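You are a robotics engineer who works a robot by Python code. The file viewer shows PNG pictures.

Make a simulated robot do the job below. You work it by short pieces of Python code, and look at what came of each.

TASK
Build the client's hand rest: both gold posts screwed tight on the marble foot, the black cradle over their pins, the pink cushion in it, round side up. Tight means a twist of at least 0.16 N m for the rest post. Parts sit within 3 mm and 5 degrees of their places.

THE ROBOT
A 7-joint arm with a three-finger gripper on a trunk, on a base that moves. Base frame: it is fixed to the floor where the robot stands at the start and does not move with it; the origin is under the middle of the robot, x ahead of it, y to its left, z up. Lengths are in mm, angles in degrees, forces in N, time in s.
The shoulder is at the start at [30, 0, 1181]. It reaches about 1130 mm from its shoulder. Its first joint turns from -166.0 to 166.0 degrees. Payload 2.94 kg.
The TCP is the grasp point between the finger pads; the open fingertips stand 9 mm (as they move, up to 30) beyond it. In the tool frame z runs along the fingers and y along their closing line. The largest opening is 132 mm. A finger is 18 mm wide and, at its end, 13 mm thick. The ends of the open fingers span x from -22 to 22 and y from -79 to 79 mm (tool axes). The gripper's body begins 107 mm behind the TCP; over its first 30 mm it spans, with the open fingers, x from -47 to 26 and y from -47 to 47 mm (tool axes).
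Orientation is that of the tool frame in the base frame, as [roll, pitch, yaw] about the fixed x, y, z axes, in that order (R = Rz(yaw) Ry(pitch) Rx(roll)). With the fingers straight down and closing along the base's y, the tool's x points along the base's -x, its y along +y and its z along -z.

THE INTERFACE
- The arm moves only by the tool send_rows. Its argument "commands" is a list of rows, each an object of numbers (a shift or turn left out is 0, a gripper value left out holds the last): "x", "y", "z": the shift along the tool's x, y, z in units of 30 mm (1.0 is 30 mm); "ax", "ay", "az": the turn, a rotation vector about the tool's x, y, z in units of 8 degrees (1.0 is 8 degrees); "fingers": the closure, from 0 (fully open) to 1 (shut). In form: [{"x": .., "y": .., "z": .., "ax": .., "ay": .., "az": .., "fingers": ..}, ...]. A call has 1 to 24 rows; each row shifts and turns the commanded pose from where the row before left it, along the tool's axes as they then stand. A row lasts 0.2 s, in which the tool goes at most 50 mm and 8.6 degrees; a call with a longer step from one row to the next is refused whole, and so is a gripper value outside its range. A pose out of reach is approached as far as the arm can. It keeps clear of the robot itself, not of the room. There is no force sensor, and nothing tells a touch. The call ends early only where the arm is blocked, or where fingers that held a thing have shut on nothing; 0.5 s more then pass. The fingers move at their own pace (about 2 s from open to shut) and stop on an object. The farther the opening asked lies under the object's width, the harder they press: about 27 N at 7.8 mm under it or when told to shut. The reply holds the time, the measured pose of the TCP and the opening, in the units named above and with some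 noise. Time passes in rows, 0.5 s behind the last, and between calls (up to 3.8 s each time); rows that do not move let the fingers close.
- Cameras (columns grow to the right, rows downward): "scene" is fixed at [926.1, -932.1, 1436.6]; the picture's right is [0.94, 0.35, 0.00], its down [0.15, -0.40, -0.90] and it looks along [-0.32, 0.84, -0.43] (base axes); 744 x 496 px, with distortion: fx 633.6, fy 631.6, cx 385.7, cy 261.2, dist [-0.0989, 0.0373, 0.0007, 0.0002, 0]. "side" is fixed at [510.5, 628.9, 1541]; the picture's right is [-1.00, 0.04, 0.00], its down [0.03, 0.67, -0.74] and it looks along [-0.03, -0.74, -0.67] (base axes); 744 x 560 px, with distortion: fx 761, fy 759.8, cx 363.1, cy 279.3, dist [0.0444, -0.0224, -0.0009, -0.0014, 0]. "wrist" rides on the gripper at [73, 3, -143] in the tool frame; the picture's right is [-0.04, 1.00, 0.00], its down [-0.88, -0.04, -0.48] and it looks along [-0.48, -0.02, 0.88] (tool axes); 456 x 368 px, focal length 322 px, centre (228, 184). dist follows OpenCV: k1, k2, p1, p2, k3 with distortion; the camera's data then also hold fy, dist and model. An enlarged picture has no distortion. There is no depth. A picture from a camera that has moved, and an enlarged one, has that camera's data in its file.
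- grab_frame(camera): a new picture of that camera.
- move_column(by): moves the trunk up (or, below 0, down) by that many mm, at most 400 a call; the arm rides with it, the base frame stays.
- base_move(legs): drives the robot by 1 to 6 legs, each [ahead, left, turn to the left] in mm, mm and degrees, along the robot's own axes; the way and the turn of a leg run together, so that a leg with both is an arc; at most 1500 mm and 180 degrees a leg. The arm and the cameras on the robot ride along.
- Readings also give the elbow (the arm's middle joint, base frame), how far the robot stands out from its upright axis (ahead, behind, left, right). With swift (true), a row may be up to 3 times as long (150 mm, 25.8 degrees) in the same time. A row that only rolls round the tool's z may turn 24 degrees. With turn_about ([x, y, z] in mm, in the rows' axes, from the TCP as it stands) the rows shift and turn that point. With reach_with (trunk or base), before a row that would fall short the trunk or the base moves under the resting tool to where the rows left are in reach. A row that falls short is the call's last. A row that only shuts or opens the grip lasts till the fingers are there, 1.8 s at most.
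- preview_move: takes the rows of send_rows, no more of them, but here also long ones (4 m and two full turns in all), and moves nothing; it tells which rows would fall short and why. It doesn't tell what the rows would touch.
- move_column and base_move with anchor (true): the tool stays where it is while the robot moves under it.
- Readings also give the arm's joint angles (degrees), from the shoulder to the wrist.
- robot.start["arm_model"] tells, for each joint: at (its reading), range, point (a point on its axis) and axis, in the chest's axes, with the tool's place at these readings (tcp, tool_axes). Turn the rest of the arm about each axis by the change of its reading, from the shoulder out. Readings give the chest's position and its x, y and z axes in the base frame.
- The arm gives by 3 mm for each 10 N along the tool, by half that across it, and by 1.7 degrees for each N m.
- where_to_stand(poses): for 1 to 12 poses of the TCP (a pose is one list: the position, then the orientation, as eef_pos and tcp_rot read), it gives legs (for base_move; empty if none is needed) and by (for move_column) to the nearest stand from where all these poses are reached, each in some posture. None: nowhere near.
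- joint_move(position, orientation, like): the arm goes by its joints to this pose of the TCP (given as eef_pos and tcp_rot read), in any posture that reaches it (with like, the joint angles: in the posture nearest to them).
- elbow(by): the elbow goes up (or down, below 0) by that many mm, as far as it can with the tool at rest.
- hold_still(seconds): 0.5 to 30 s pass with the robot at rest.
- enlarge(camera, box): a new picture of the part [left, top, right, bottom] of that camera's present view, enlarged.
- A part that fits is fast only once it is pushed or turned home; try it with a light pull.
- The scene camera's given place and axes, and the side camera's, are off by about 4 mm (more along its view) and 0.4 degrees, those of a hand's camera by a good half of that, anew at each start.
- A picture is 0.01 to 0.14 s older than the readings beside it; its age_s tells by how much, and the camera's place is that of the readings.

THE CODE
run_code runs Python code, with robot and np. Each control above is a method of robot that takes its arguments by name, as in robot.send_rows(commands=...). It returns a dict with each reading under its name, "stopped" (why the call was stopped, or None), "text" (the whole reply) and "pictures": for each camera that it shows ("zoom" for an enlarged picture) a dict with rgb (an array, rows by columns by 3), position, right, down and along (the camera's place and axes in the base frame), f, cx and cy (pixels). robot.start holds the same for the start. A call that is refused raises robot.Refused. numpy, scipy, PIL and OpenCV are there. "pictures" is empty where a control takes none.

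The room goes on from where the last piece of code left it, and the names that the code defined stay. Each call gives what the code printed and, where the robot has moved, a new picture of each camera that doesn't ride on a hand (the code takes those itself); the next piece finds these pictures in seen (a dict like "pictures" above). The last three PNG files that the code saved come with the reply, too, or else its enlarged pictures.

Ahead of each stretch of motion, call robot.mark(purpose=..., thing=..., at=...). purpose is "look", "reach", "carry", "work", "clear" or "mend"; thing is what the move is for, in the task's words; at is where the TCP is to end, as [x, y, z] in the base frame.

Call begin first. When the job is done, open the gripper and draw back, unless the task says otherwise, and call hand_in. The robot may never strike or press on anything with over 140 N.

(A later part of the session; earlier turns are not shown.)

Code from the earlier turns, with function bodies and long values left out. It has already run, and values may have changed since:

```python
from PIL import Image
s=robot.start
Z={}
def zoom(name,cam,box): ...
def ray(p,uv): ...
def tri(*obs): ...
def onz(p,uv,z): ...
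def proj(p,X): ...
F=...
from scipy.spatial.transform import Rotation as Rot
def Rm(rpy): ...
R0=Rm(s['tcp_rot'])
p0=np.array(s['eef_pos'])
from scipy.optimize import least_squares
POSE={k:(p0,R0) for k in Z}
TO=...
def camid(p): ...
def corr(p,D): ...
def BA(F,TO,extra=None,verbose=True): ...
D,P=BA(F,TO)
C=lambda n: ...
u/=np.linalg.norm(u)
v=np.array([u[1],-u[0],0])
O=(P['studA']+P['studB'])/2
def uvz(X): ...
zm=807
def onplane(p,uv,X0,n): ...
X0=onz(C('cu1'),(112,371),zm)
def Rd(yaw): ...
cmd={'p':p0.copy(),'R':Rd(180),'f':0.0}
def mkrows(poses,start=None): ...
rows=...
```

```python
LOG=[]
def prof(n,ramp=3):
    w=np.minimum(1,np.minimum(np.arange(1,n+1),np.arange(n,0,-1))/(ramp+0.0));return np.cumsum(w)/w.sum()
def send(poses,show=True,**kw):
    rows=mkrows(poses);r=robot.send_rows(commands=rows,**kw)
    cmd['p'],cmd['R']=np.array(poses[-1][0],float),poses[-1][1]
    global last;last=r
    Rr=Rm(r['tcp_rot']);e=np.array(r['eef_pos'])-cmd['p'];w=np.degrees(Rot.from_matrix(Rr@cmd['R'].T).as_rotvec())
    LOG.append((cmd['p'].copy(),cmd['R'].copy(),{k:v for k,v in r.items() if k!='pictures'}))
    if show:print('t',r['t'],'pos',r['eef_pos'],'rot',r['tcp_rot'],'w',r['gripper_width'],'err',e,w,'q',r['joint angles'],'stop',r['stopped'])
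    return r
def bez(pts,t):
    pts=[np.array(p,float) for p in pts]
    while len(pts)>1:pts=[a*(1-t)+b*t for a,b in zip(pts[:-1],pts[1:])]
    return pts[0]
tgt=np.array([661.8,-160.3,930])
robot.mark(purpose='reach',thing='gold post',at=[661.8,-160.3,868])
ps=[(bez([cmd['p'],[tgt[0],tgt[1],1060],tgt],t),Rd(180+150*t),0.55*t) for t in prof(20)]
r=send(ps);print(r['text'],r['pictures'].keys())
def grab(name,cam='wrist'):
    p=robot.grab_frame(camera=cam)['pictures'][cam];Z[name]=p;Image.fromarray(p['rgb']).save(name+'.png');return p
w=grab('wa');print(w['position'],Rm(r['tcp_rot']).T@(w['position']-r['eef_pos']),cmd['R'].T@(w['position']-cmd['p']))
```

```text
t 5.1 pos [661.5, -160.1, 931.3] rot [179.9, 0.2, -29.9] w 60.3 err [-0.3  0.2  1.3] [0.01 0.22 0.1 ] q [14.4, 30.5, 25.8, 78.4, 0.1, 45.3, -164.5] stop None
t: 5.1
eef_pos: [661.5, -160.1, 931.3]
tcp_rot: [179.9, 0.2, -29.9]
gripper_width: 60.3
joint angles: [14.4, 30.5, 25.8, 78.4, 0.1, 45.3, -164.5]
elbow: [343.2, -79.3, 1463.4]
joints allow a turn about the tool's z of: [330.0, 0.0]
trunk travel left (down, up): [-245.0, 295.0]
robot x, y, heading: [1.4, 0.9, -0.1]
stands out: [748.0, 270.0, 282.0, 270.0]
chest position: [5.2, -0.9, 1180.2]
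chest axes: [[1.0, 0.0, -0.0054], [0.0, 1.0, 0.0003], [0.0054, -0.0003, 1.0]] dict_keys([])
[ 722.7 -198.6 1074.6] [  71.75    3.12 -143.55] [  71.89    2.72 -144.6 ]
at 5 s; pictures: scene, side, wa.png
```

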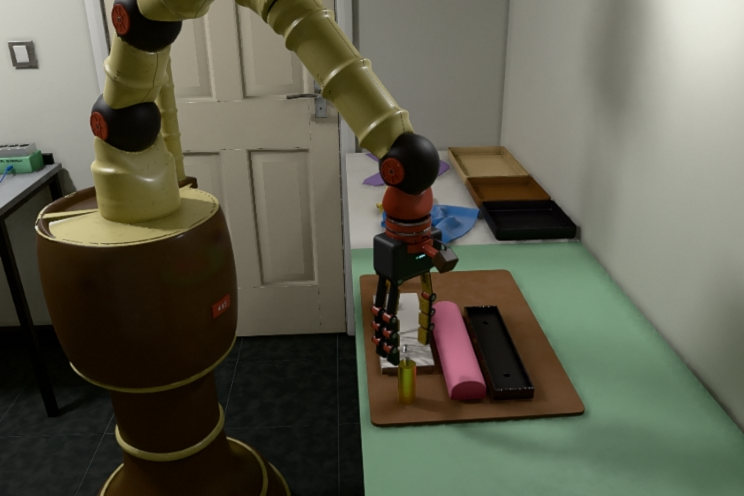

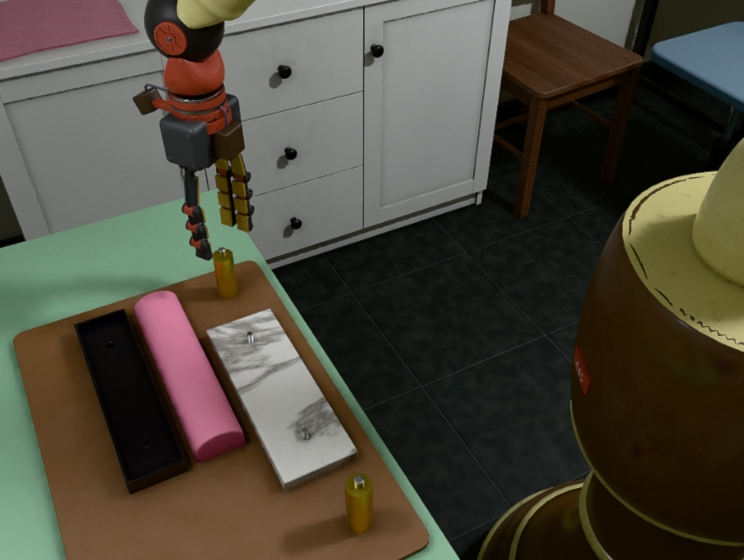

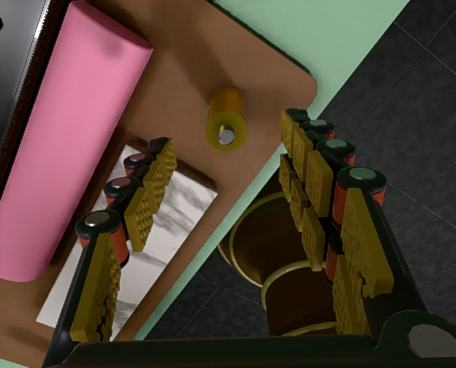

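```python
def zoom(name,cam,box,pr=False):
    r=robot.enlarge(camera=cam,box=[int(round(b)) for b in box])
    p=r['pictures']['zoom']; Z[name]=p;POSE[name]=(np.array(last['eef_pos']),Rm(last['tcp_rot']))
    Image.fromarray(p['rgb']).save(name+'.png')
    if pr:print(name,p['position'],p['f'])
    return p
import cv2
def projd(cam,X):
    p=corr(s['pictures'][cam],D);v_=np.array(X)-p['position'];zz=v_@p['along'];x=v_@p['right']/zz;y=v_@p['down']/zz
    k1,k2,p1,p2,k3=p['dist'];r2=x*x+y*y;g=1+k1*r2+k2*r2*r2
    return np.array([p['cx']+p['f']*(x*g+2*p1*x*y+p2*(r2+2*x*x)),p['cy']+p['fy']*(y*g+p1*(r2+2*y*y)+2*p2*x*y)])
def zat(name,cam,X,k=6):
    if cam=='wrist':
        p=robot.grab_frame(camera='wrist')['pictures']['wrist'];c=proj(corr(p,D),X);W,H=456,368
    else:
        c=projd(cam,X);W,H=(744,496) if cam=='scene' else (744,560)
    w,h=W/k,H/k;l=np.clip(c[0]-w/2,0,W-w);t=np.clip(c[1]-h/2,0,H-h)
    return zoom(name,cam,[l,t,l+w,t+h])
for i in range(4):
    p=robot.grab_frame(camera='wrist')['pictures']['wrist'];print(p['position'],p['along']*100)
zat('a1','scene',[661.8,-160.3,895]);zat('a2','side',[661.8,-160.3,895]);zoom('a3','wrist',[150,75,310,204],True)
pp,RR=POSE['a1']
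for t in [(-22,30,27),(-4,30,27),(4,30,27),(22,30,27),(-9,-30,27),(9,-30,27)]:
    X=pp+RR@np.array(t);print(t,proj(C('a1'),X),proj(C('a2'),X),proj(C('a3'),X))
for k in('pinA','topA'):print(k,proj(C('a1'),P[k]),proj(C('a2'),P[k]),proj(C('a3'),P[k]))
```

```text
[ 722.7 -198.6 1074.6] [-40.51  25.51 -87.79]
[ 722.7 -198.6 1074.6] [-40.51  25.51 -87.79]
[ 722.7 -198.6 1074.6] [-40.51  25.51 -87.79]
[ 722.7 -198.6 1074.6] [-40.51  25.51 -87.79]
a3 [ 722.7 -198.6 1074.6] 916.3
(-22, 30, 27) [226.38 223.46] [527.57 202.01] [379.62 304.28]
(-4, 30, 27) [271.28 254.23] [460.   178.83] [382.92 224.25]
(4, 30, 27) [291.61 268.16] [430.23 168.61] [384.5 186.2]
(22, 30, 27) [338.26 300.13] [363.82 145.83] [388.29  94.32]
(-9, -30, 27) [435.36 163.93] [319.41 340.21] [ 84.46 259.51]
(9, -30, 27) [481.79 193.14] [250.74 315.35] [ 73.54 175.08]
pinA [371.66 274.85] [374.78 308.22] [229.98 179.92]
topA [371.99 310.31] [379.75 345.72] [229.17 161.72]
at 5 s; pictures: a1.png, a2.png, a3.png
```

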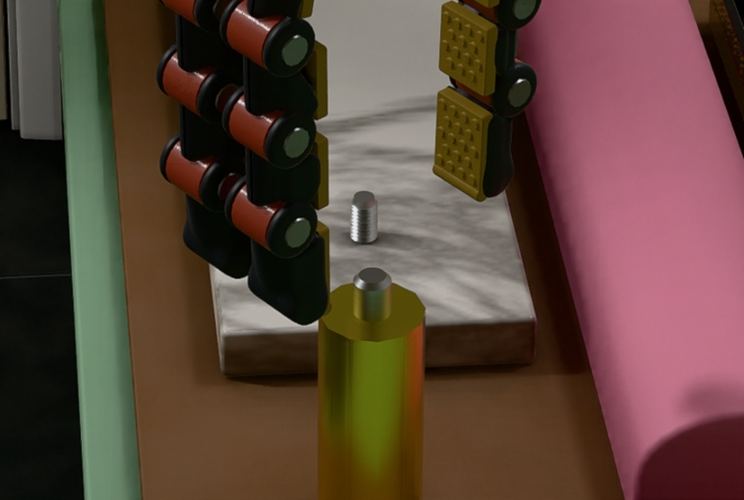

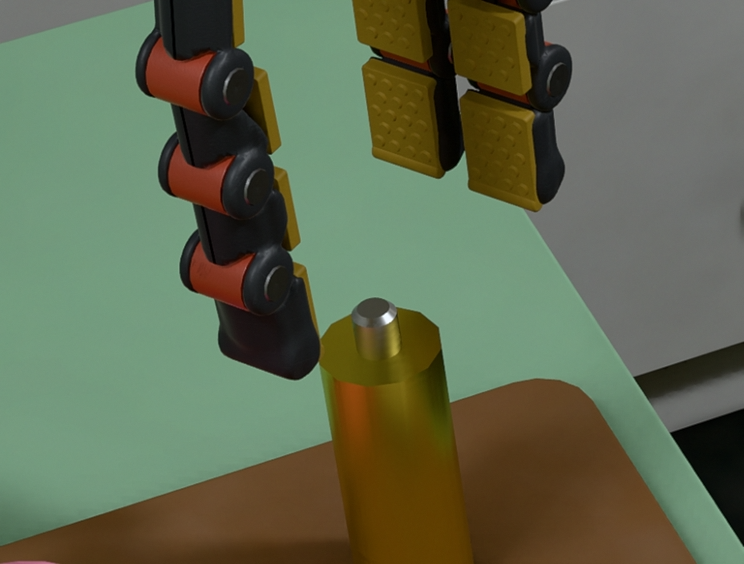

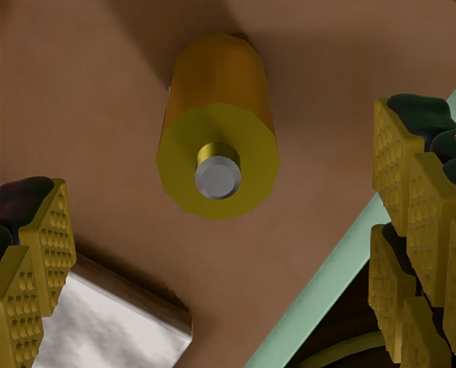

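```python
WP=np.array([73,3.5,-143.5]);WM=np.array([R0.T@Z['w0'][k] for k in('right','down','along')]).T
U_,_,V_=np.linalg.svd(WM);WM=U_@V_
ST={0:(p0,R0),1:(np.array([661.5,-160.1,931.3]),Rm([179.9,0.2,-29.9]))}
SOF={k:0 for k in Z}
for k in('wa','a1','a2','a3'):SOF[k]=1
def cam(n,D,T=None):
    p=Z[n]
    if camid(p)==2:
        q=dict(p);q['position']=T[0]+T[1]@WP;q['right'],q['down'],q['along']=(T[1]@WM).T;p=q
    return corr(p,D)
I3=(np.zeros(3),np.eye(3))
F['pinA']+=[('a3',(218,178.5))];F['topA']+=[('a3',(218,161))]
TO+=[('a3',(374,100),(22,30,27),2),('a3',(373,190),(4,30,27),2),('a3',(371,226),(-4,30,27),2),('a3',(368,303),(-22,30,27),3),
('a3',(66,180),(9,-30,27),2),('a3',(77,262),(-9,-30,27),2),
('a2',(535,211),(-22,30,27),2),('a2',(468,188),(-4,30,27),2),('a2',(440,178),(4,30,27),2),('a2',(372,155),(22,30,27),2),
('a1',(478,201),(9,-30,27),2),('a1',(432,172),(-9,-30,27),2)]
def BA2(F,TO,verbose=True):
    names=list(F);sk=list(ST);ns=len(sk)
    x0=np.concatenate([np.zeros(18+8*ns)]+[P[k] if k in P else tri(*[o[:2] for o in F[k]])[0] for k in names])
    def unp(x):
        D=x[:18].reshape(3,6);S=x[18:18+8*ns].reshape(-1,8);X=dict(zip(names,x[18+8*ns:].reshape(-1,3)))
        T={k:(ST[k][0]+S[i,:3],Rot.from_rotvec(np.radians(S[i,3:6])).as_matrix()@ST[k][1],S[i,6:]) for i,k in enumerate(sk)}
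        return D,S,X,T
    def res(x,det=False):
        D,S,X,T=unp(x);r=[];cc={}
        def cm(n):
            if n not in cc:cc[n]=cam(n,D,T.get(SOF.get(n)))
            return cc[n]
        r+=list(D[0]/[3,3,5,.3,.3,.3])+list(D[1]/[3,3,5,.3,.3,.3])+list(D[2]/[1.7,1.7,3,.2,.2,.2])+list((S/[.7,.7,.7,.12,.12,.12,.6,3]).ravel())+[S[0,7]/.5]
        for k in names:
            for o in F[k]:
                sg=o[2] if len(o)>2 else (1.0 if k[:3] in('pin','top','hol') or k in('studA','studB') else 2.0)
                e=proj(cm(o[0]),X[k])-o[1];r+=list(e/sg)
                if det and np.abs(e/sg).max()>1.5:print(k,o[0],e)
        for n,uv,t,sg in TO:
            p,R,f=T[SOF[n]];e=proj(cm(n),p+R@(np.array(t)+[0,np.sign(t[1])*f[0],f[1]]))-uv;r+=list(e/sg)
            if det and np.abs(e/sg).max()>1.2:print(n,t,e)
        for a,b in [('pinA','pinB'),('topA','topB'),('studA','studB'),('holeA','holeB'),('f1','f2'),('f1','f3'),('f1','f4'),('c1','c2'),('c1','c3'),('c1','c4')]:
            r.append((X[a][2]-X[b][2])/0.3)
        return np.array(r)
    o=least_squares(res,x0,loss='soft_l1',f_scale=2)
    res(o.x,verbose);D,S,X,T=unp(o.x);print(D,'\n',S,o.cost)
    return D,X,T
D,P,T=BA2(F,TO)
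for k in('pinA','topA','studA','studB','pinB'):print(k,P[k])
print(T[1][0],T[1][1].T@(P['topA']-T[1][0]),P['topA']-T[1][0])
```

```text
[[-2.5  -4.17 -2.84  0.14 -0.15  0.11]
 [ 1.    0.21  1.82  0.01 -0.01 -0.08]
 [-0.39  0.85  1.56 -0.19 -0.05  0.16]] 
 [[ 0.44 -0.16  0.03 -0.03 -0.03  0.    0.39  0.02]
 [-0.24  0.19 -0.19 -0.01  0.03 -0.01  0.27  2.13]] 11.622662952800448
pinA [ 663.1  -160.53  887.54]
topA [ 663.27 -160.57  876.68]
studA [623.69 -52.24 836.6 ]
studB [551.86 101.83 836.54]
pinB [494.17 201.48 887.56]
[ 661.26 -159.91  931.11] [ 2.28 -0.55 54.42] [  2.    -0.66 -54.43]
at 5 s; pictures: none, as the robot has not moved
```

```python
def line(p1,n,yaw0,yaw1=None,f0=None,f1=None,ramp=2,via=None):
    yaw1=yaw0 if yaw1 is None else yaw1;pts=[cmd['p']]+(via or [])+[p1]
    return [(bez(pts,t),Rd(yaw0+(yaw1-yaw0)*t),None if f0 is None else f0+(f1-f0)*t) for t in prof(n,ramp)]
g=np.array([663.8,-160.95,868])
robot.mark(purpose='reach',thing='gold post',at=g.tolist())
ps=line(g,6,330,f0=.55,f1=.66,via=[[g[0],g[1],910]])+[(g,Rd(330),0.9)]
send(ps)
zat('a1g','scene',[663,-160.3,855]);zat('a2g','side',[663,-160.3,855]);zoom('a3g','wrist',[128,70,328,231],True)
```

```text
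t 7.8 pos [663.3, -161.8, 868.5] rot [-179.9, -0.2, -29.9] w 27.2 err [-0.5  -0.85  0.5 ] [-0.01 -0.22  0.1 ] q [14.5, 35.0, 27.9, 76.7, 0.2, 39.8, -164.7] stop None
a3g [ 723.6 -200.5 1012.7] 733.1
at 8 s; pictures: scene, side, a1g.png, a2g.png, a3g.png
```

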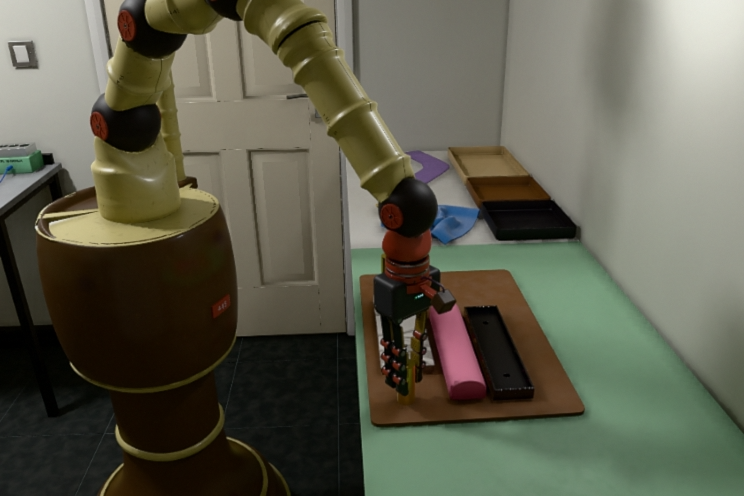

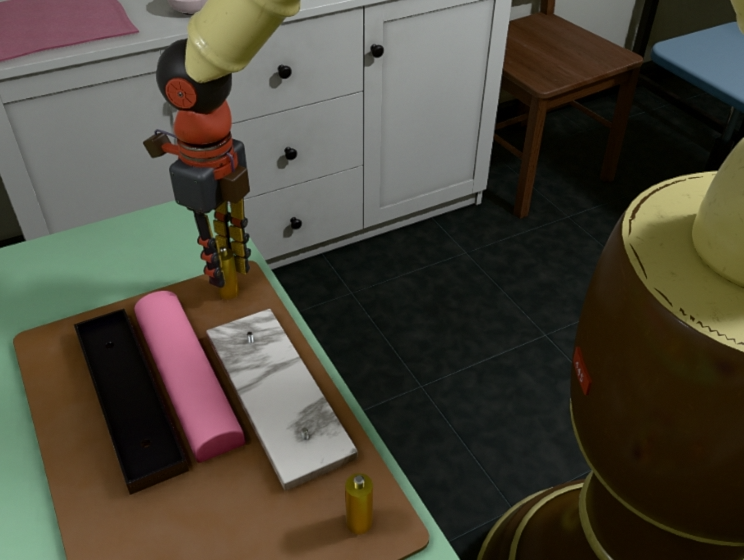

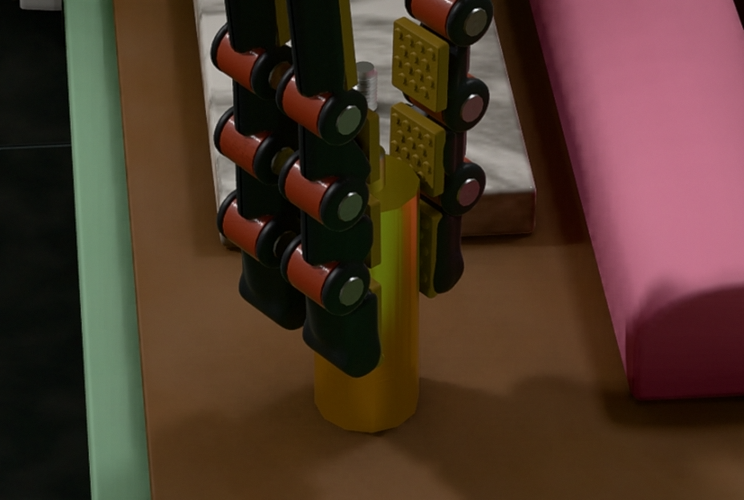

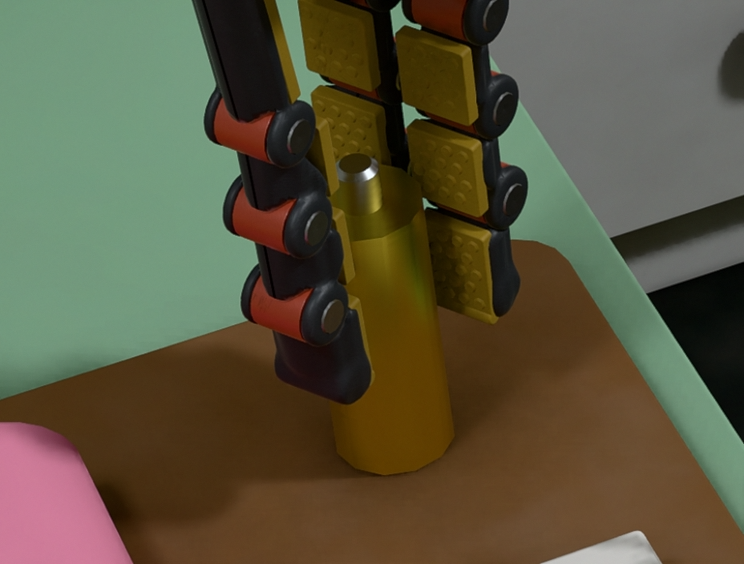

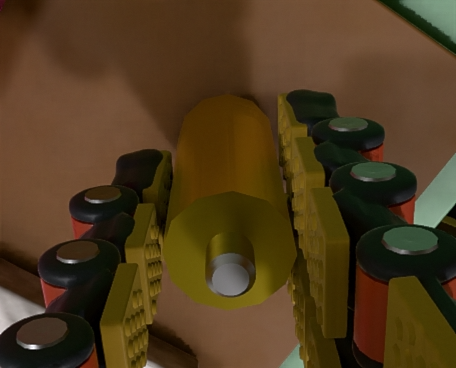

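```python
cw=cam('a3g',D,I3)
print(onz(cw,(230,279),869-887.5),onz(cw,(230,250),869-876.7),onz(cw,(226,95),869-807))
g=np.array([624.2,-52.6,901.5])
robot.mark(purpose='carry',thing='gold post',at=[624.2,-52.6,895])
a=cmd['p'].copy()
send(line(g,11,330,339,via=[a+[0,0,55],[g[0],g[1],935]],ramp=3))
zat('b1','scene',[623.7,-52.2,850]);zat('b2','side',[623.7,-52.2,850]);zoom('b3','wrist',[128,70,328,231],True)
```

```text
[ -0.38   0.49 -18.5 ] [ 0.33  0.58 -7.7 ] [13.14  0.39 62.  ]
t 11.0 pos [624.3, -52.3, 903.0] rot [179.9, 0.2, -20.9] w 27.2 err [0.1 0.3 1.5] [-0.02  0.22  0.1 ] q [5.1, 25.2, 30.5, 86.3, 0.0, 37.9, -164.2] stop None
b3 [ 692.   -80.4 1046.8] 733.1
at 11 s; pictures: scene, side, b1.png, b2.png, b3.png
```

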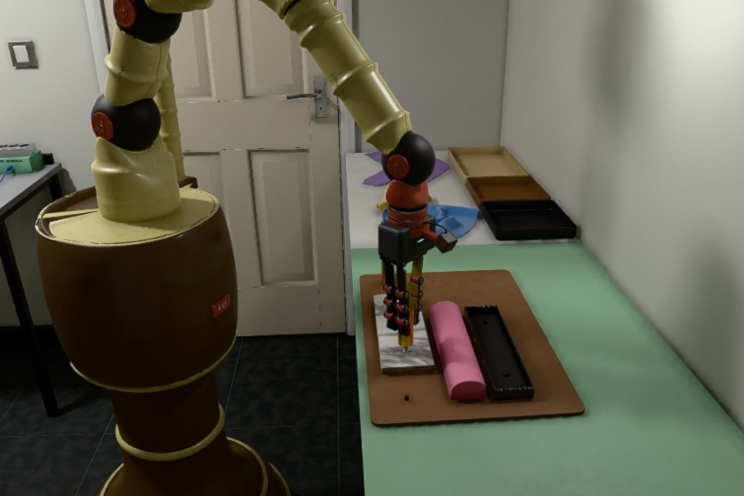

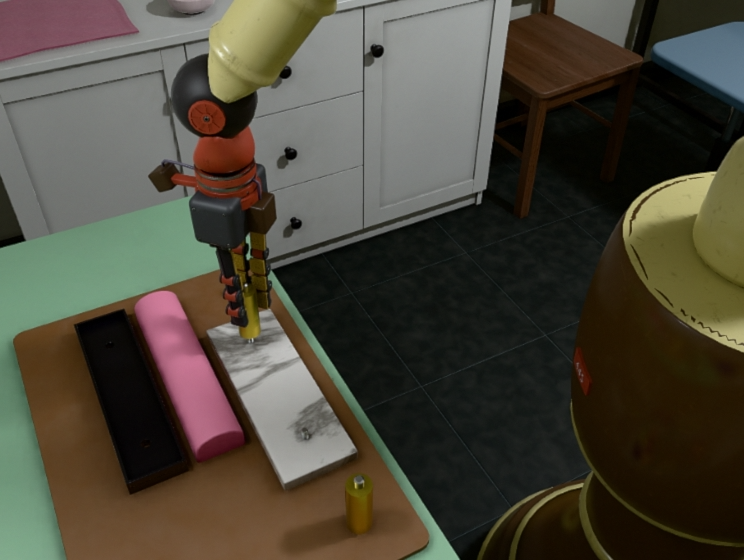

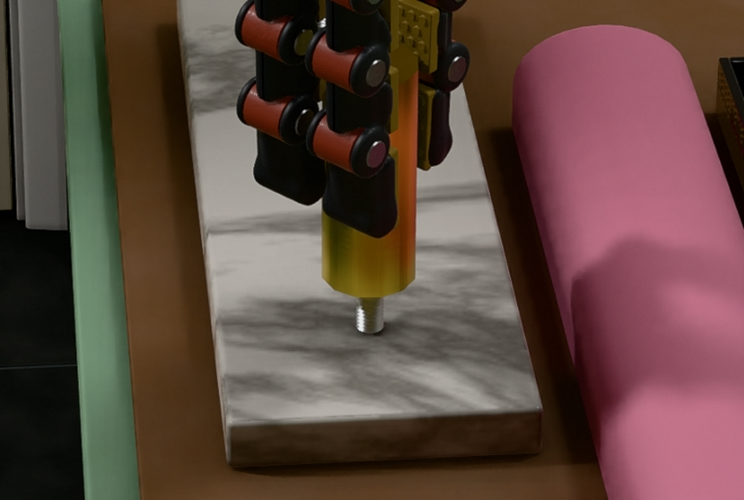

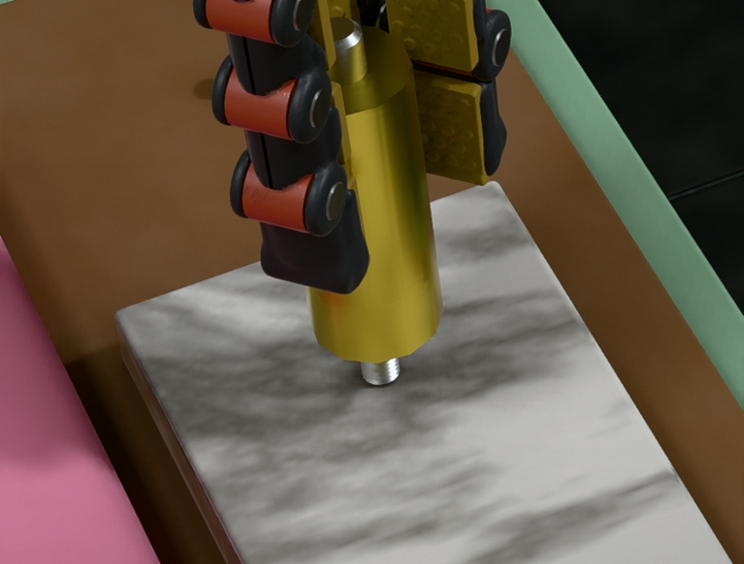

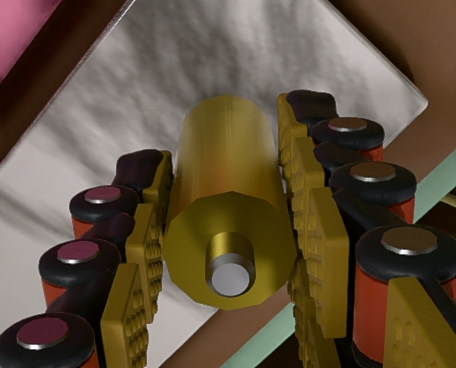

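```python
from scipy.ndimage import map_coordinates,gaussian_filter
def sil(c,X,r,hs):
    d=c['position'][:2]-X[:2];a0=np.arctan2(d[1],d[0]);pts=[];nr=[]
    for a in np.linspace(-np.pi/2,np.pi/2,41):
        n=np.array([np.cos(a0+a),np.sin(a0+a),0]);t=np.array([-n[1],n[0],0]);q=X+r*n
        pts.append(proj(c,q));tt=proj(c,q+t)-pts[-1];m=np.array([tt[1],-tt[0]]);m/=np.linalg.norm(m)
        nr.append(m*np.sign(m@(proj(c,q+n)-pts[-1])))
    for sg in(-1,1):
        n=np.array([np.cos(a0+sg*np.pi/2),np.sin(a0+sg*np.pi/2),0])
        for h in hs:
            q=X+r*n+[0,0,h];pts.append(proj(c,q));m=proj(c,q+n)-pts[-1];nr.append(m/np.linalg.norm(m))
    return np.array(pts),np.array(nr)
def fitpost(names,X0,hs=np.arange(1,9),save='fit.png'):
    x=np.array([*X0,13.8]);ims=[]
    for it in range(3):
        E=[]
        for n in names:
            im=Z[n]['rgb'].astype(float);f=gaussian_filter((im[...,0]+im[...,1])/2-im[...,2],0.8)
            p,m=sil(C(n),x[:3],x[3],hs);rg=(14,5,3)[it];ts=np.arange(-rg,rg+.01,.25)
            q=p[:,None]+m[:,None]*ts[None,:,None];pr=map_coordinates(f,[q[...,1]-.5,q[...,0]-.5],order=3)
            gr=-np.gradient(pr,axis=1);k=gr.argmax(1);ok=gr.max(1)>0.4*np.median(gr.max(1))
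            E.append((p+m*ts[k][:,None],ok))
        def res(x):
            r=[]
            for n,(e,ok) in zip(names,E):
                p,m=sil(C(n),x[:3],x[3],hs);r+=list((((e-p)*m).sum(1))[ok])
            return np.array(r)
        o=least_squares(res,x,loss='cauchy',f_scale=1.);x=o.x
    for n,(e,ok) in zip(names,E):
        im=cv2.resize(Z[n]['rgb'],None,fx=3,fy=3,interpolation=cv2.INTER_CUBIC);p,m=sil(C(n),x[:3],x[3],hs)
        for q in p:cv2.circle(im,tuple(int(a) for a in q*3),1,(255,0,0),-1)
        c=(proj(C(n),x[:3])*3).astype(int);ims.append(im[max(c[1]-200,0):max(c[1]-200,0)+480,max(c[0]-250,0):max(c[0]-250,0)+500])
    if save:Image.fromarray(np.hstack(ims)).save(save)
    return x,np.median(np.abs(o.fun))
print(fitpost(['b1','b2'],[623.7,-52.2,841]),P['studA'],P['studAb'])
print(onz(C('b2'),(342,28),921.3))
zat('peg','scene',[663,-160,810])
```

```text
(array([622.75, -51.15, 841.04,  13.51]), np.float64(0.4411409628042747)) [623.69 -52.24 836.6 ] [623.96 -52.24 822.61]
[622.06 -53.41 921.3 ]
at 11 s; pictures: fit.png, peg.png
```

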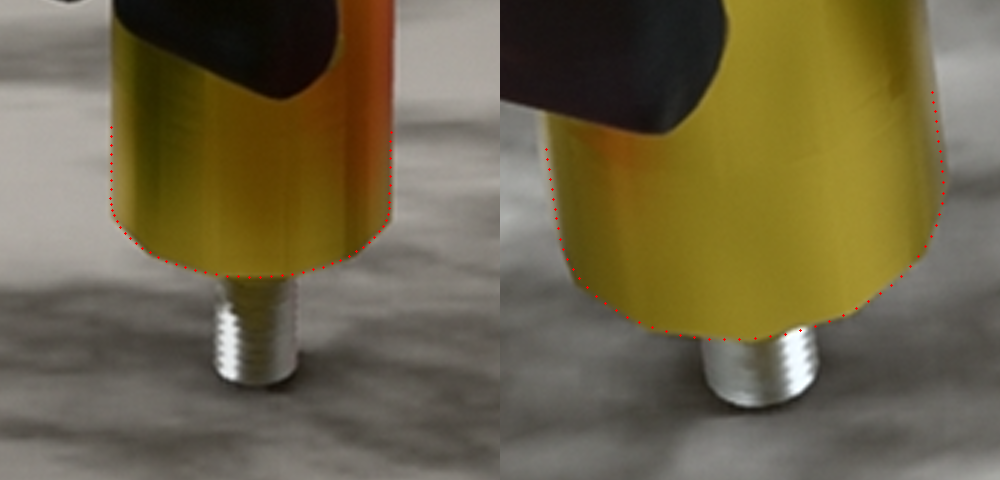

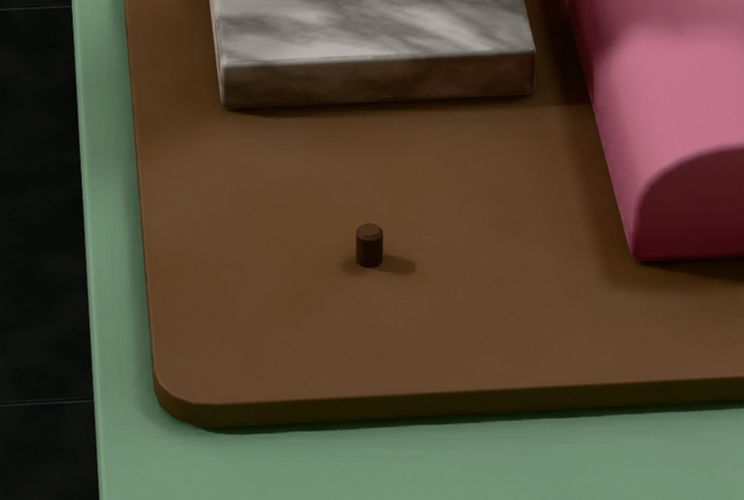

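```python
print(fitpost(['scA','siA'],[663.2,-160.5,807],save=None),P['topA'])
print(fitpost(['scB','siB'],[494.2,201.5,807],save=None),P['topB'])
print(fitpost(['a1g','a2g'],[663.2,-160.5,807],save=None),onz(C('a2g'),(356,163),887.5))
zat('b4','side',[623.7,-52.2,890]);zat('b5','scene',[623.7,-52.2,890])
Image.fromarray(np.hstack([cv2.resize(Z[n]['rgb'][70:330,130:330],None,fx=3,fy=3,interpolation=cv2.INTER_CUBIC) for n in('a3g','b3')])).save('cmp.png')
```

```text
(array([ 663.3 , -160.43,  806.76,   13.74]), np.float64(0.2597262866064929)) [ 663.27 -160.57  876.68]
(array([494.15, 201.82, 806.93,  13.9 ]), np.float64(0.3758908887102488)) [494.13 201.73 876.69]
(array([ 662.73, -161.04,  806.91,   13.72]), np.float64(0.4627992130488431)) [ 662.05 -162.65  887.5 ]
at 11 s; pictures: b4.png, b5.png, cmp.png
```

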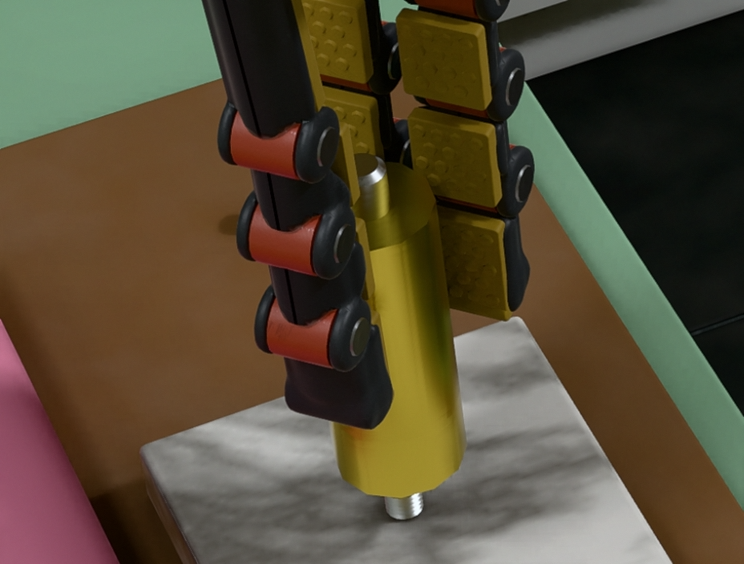

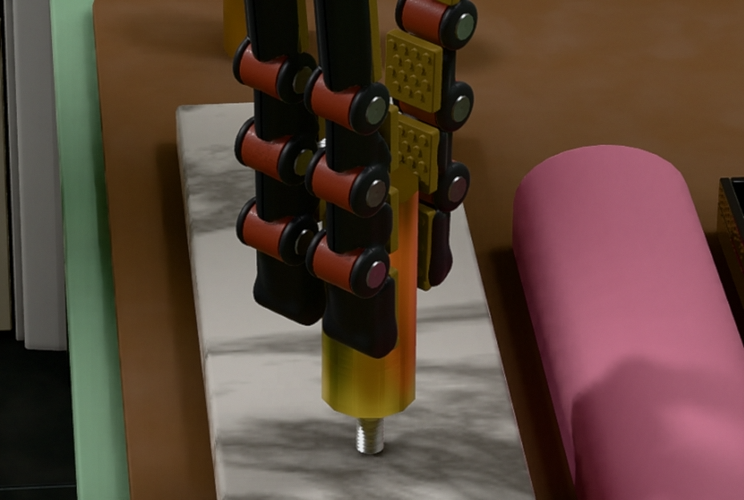

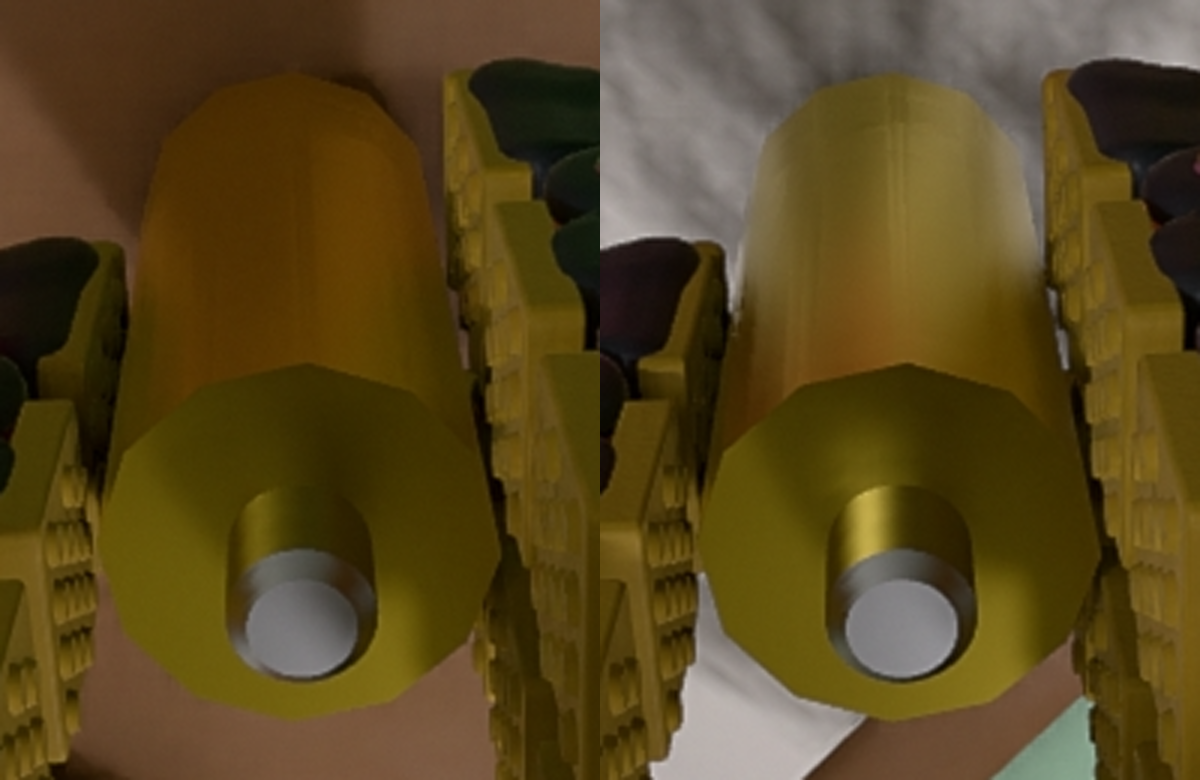

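```python
g=np.array([625.2,-53.4,893.5])
robot.mark(purpose='carry',thing='gold post',at=g.tolist())
send(line(g,5,339,via=[[g[0],g[1],900],[g[0],g[1],898]],ramp=1))
def look(tag,X,zb,wr=True):
    zat(tag+'1','scene',[X[0],X[1],845]);zat(tag+'2','side',[X[0],X[1],850])
    if wr:zoom(tag+'3','wrist',[128,70,328,231])
    x=fitpost([tag+'1',tag+'2'],[X[0],X[1],zb]);print(x);return x[0]
look('c',P['studA'],834)
```

```text
t 12.3 pos [625.1, -54.2, 895.9] rot [-179.9, 0.4, -21.0] w 27.2 err [-0.1 -0.8  2.4] [ 0.24  0.34 -0.  ] q [5.4, 26.1, 30.6, 85.8, 0.4, 37.6, -164.7] stop None
(array([624.  , -52.72, 833.94,  13.51]), np.float64(0.48644169510587426))
at 12 s; pictures: scene, side, c2.png, c3.png, fit.png
```

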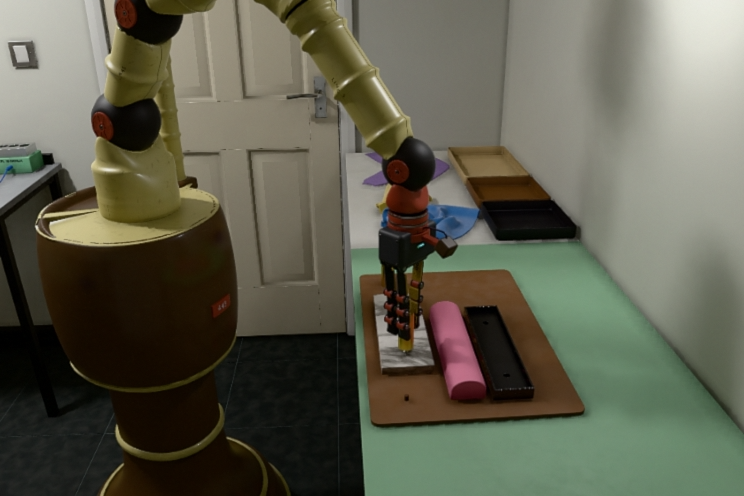

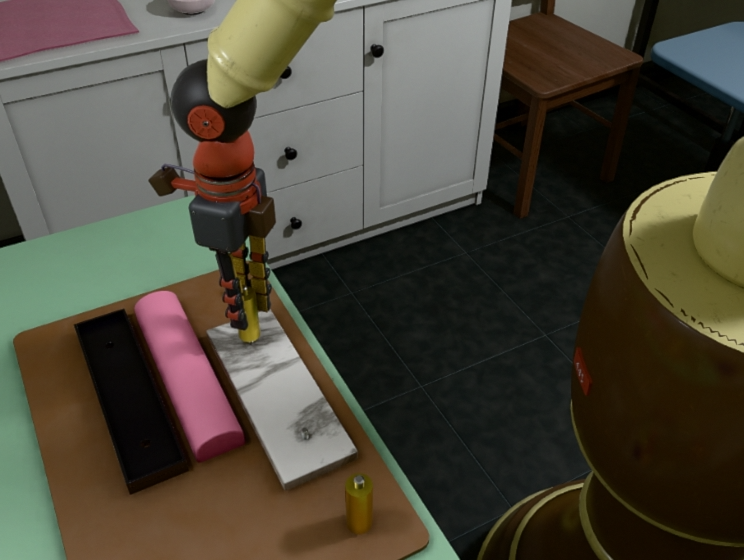

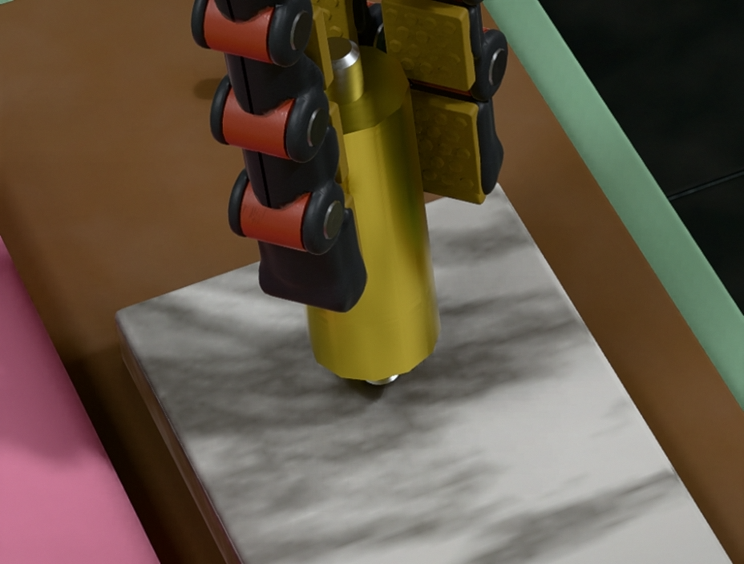

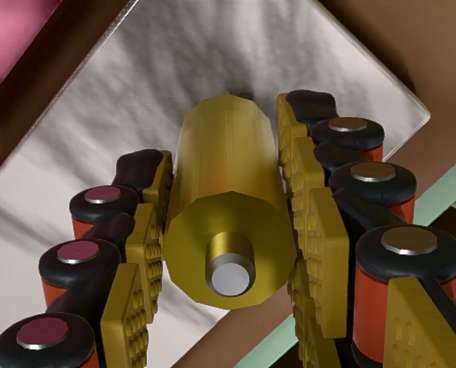

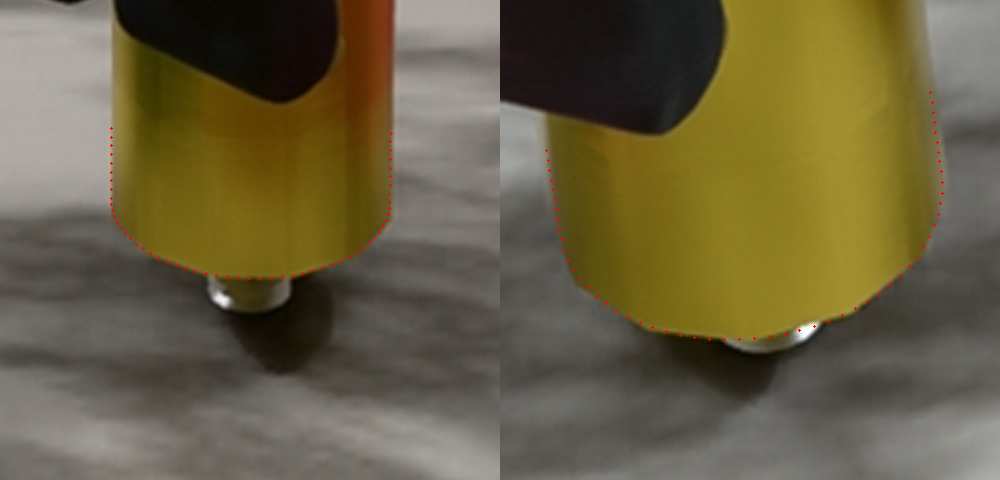

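```python
g=np.array([625.0,-53.0,890.0])
robot.mark(purpose='carry',thing='gold post',at=g.tolist())
send(line(g,2,339,ramp=1))
look('d',P['studA'],832)
```

```text
t 13.1 pos [624.2, -54.5, 892.2] rot [179.9, 0.2, -21.0] w 27.2 err [-0.8 -1.5  2.2] [-0.02  0.22  0.  ] q [5.2, 26.2, 30.8, 85.8, 0.0, 37.1, -164.3] stop None
(array([623.68, -52.77, 830.13,  13.51]), np.float64(0.4938747144659207))
at 13 s; pictures: scene, side, d2.png, d3.png, fit.png
```

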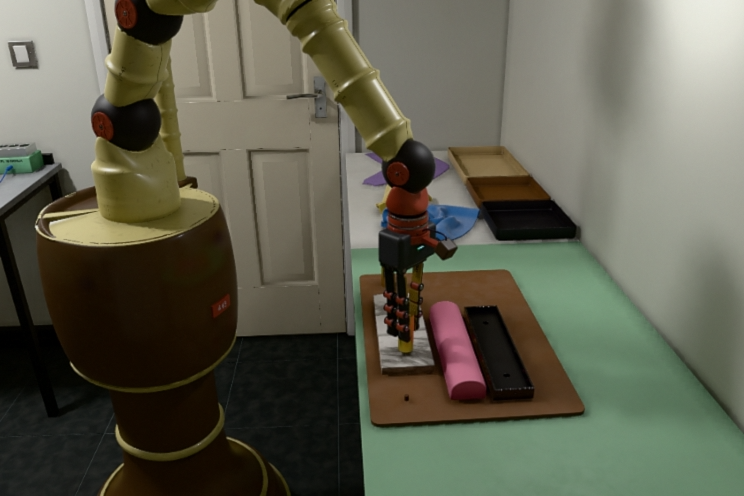

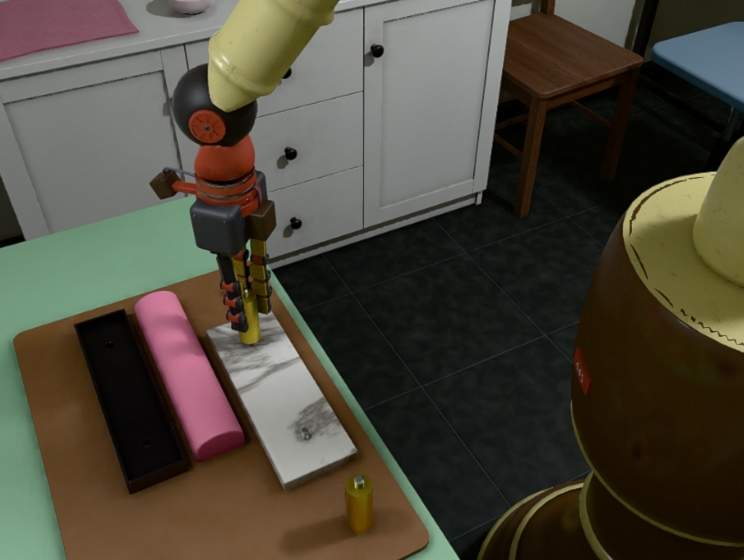

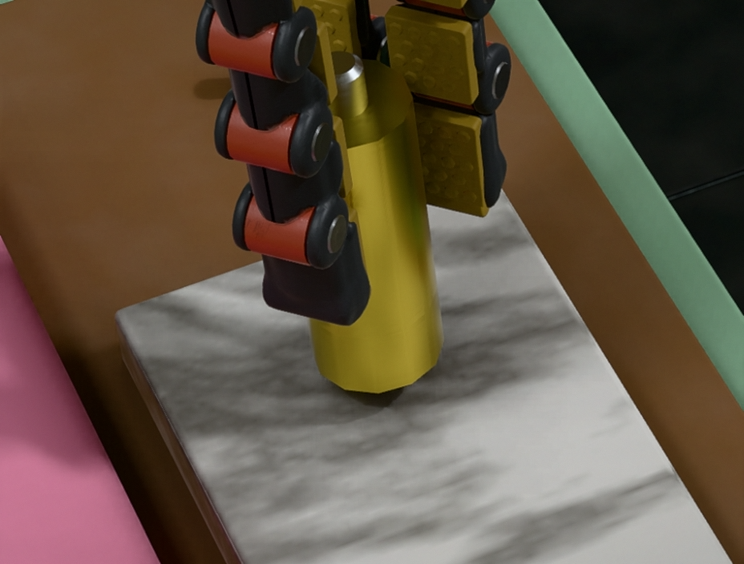

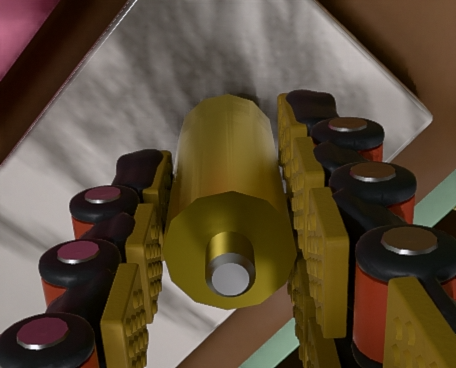

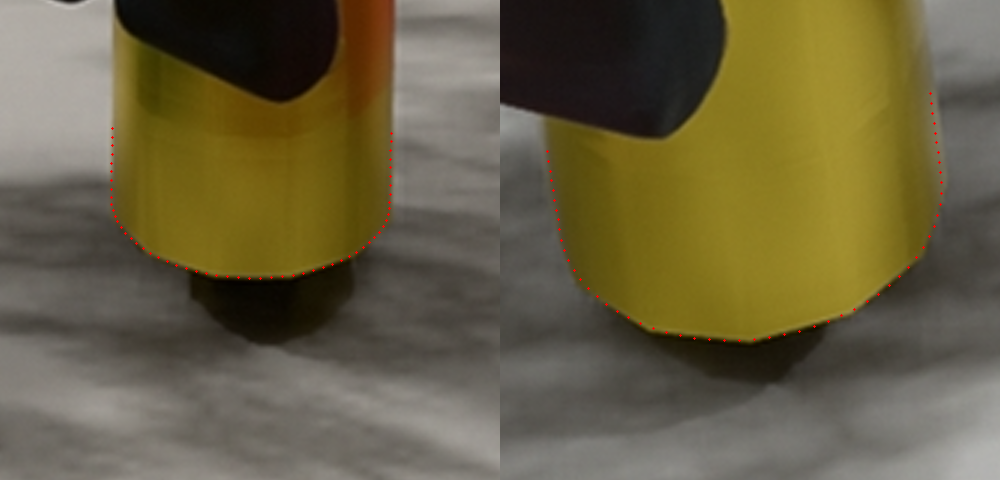

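```python
g=np.array([625.0,-52.7,882.8])
robot.mark(purpose='carry',thing='gold post',at=g.tolist())
send(line(g,3,339,ramp=1))
look('e',P['studA'],826)
```

```text
t 13.8 pos [624.2, -52.5, 890.1] rot [179.8, 0.3, -20.9] w 27.0 err [-0.8  0.2  7.3] [-0.08  0.35  0.1 ] q [5.1, 26.8, 30.8, 85.4, -0.1, 37.1, -164.1] stop None
(array([623.59, -52.59, 827.65,  13.53]), np.float64(0.2958981401696489))
at 14 s; pictures: scene, side, e2.png, e3.png, fit.png
```

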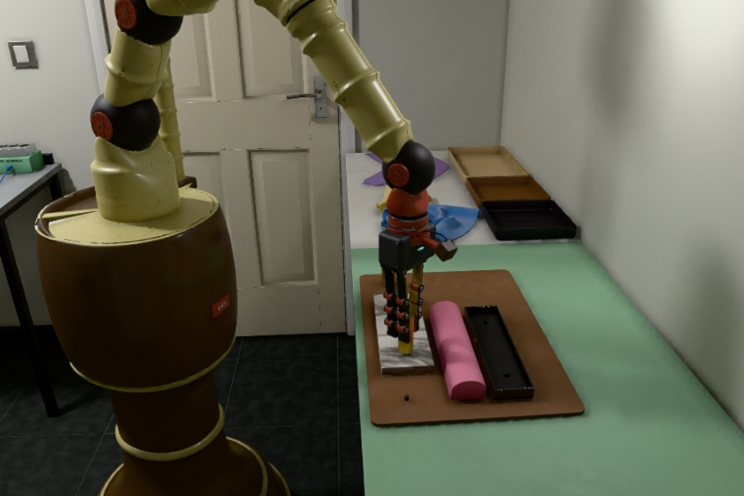

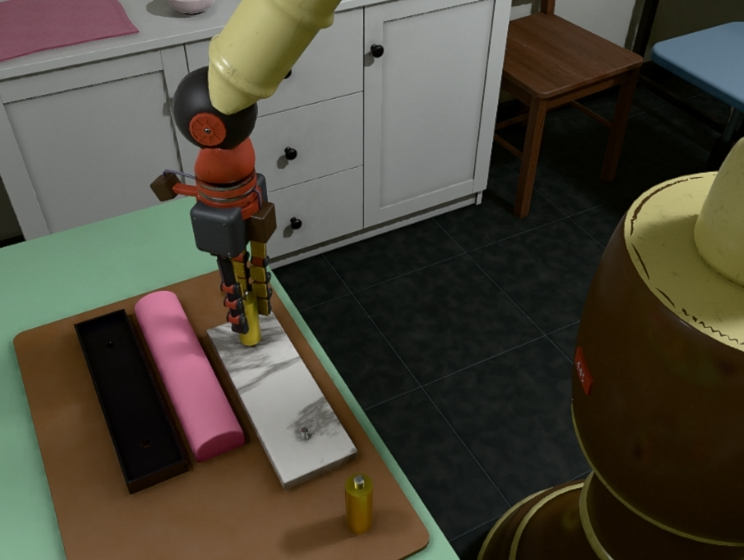

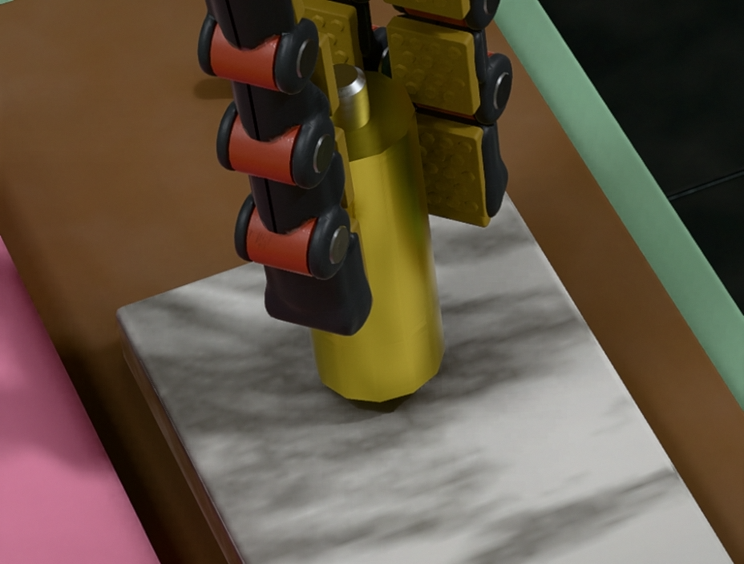

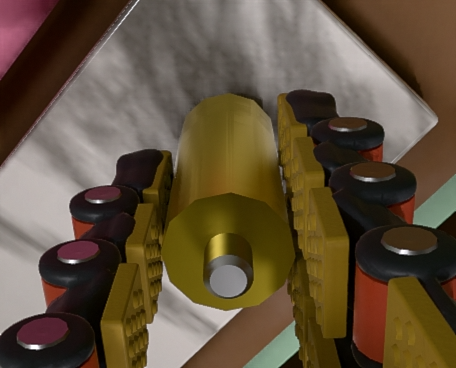

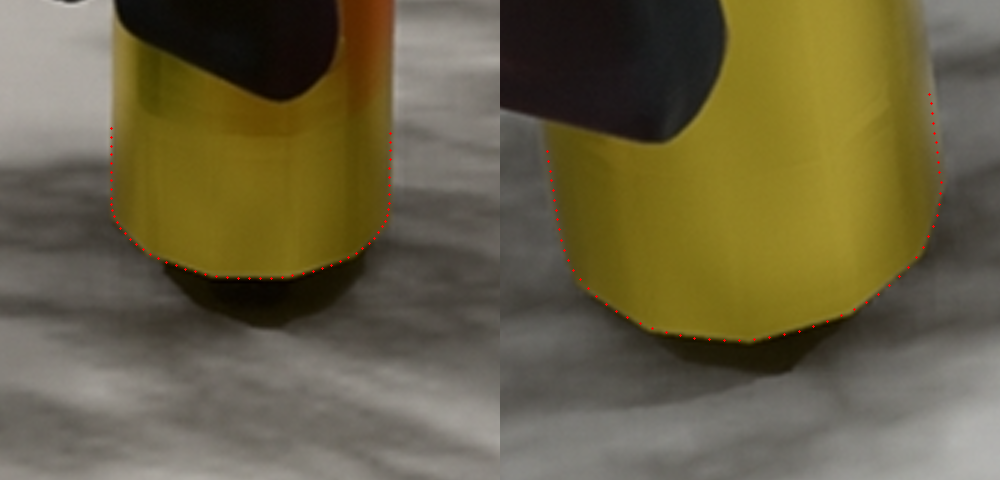

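```python
def track(ref,new,X,hw=45):
    a=C(ref);b=C(new);k=0.2;n=int(hw*2)
    def orth(c,m):
        g=(np.arange(-m,m+1))*k;gx,gy=np.meshgrid(g,g);q=proj(c,np.c_[X[0]+gx.ravel(),X[1]+gy.ravel(),np.full(gx.size,X[2])])
        return map_coordinates(c['rgb'].astype(np.float32).mean(2),[q[:,1]-.5,q[:,0]-.5],order=1).reshape(gx.shape)
    A=orth(a,hw);B=orth(b,hw+80);m=cv2.matchTemplate(B,A,cv2.TM_CCOEFF_NORMED);i,j=np.unravel_index(m.argmax(),m.shape)
    sp=lambda y:0.5*(y[0]-y[2])/(y[0]-2*y[1]+y[2]) if len(y)==3 else 0
    return np.array([(j+sp(m[i,j-1:j+2])-80)*k,(i+sp(m[i-1:i+2,j])-80)*k,m.max()])
def footB():
    zoom('fB','side',[270,415,394,539]);print('foot far end',track('siB','fB',P['studBb']),track('siB','fB',P['f4']),track('siB','fB',P['f3']))
footB()
cA=np.array([624.25,-52.4]);ecc=np.array([-0.75,0.1,0])
def turn(c,y0,y1,z0,z1,e=np.zeros(3),step=23.0,ramp=2,f=None):
    n=1
    while np.diff(np.r_[0,prof(n,ramp)]).max()*abs(y1-y0)>step:n+=1
    return [(np.array([*c,z0+(z1-z0)*t])-Rd(y0+(y1-y0)*t)@e,Rd(y0+(y1-y0)*t),f) for t in prof(n,ramp)]
robot.mark(purpose='work',thing='gold post',at=[*cA.tolist(),883])
send(turn(cA,339,115,882.8,883.0,ecc))
footB();look('f',P['studA'],826)
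```

```text
foot far end [ 0.14 -0.48  0.99] [ 0.16 -0.45  1.  ] [ 0.18 -0.37  1.  ]
t 16.4 pos [623.0, -52.5, 888.5] rot [-179.6, 0.3, 115.4] w 27.0 err [-0.84 -0.74  5.5 ] [-0.44  0.23  0.4 ] q [5.0, 26.3, 31.6, 85.3, -0.5, 36.8, 60.1] stop None
foot far end [ 0.21 -0.49  0.99] [ 0.18 -0.43  1.  ] [ 0.24 -0.33  1.  ]
(array([623.78, -52.56, 826.83,  13.49]), np.float64(0.27192402629168794))
at 16 s; pictures: scene, side, f2.png, f3.png, fit.png
```

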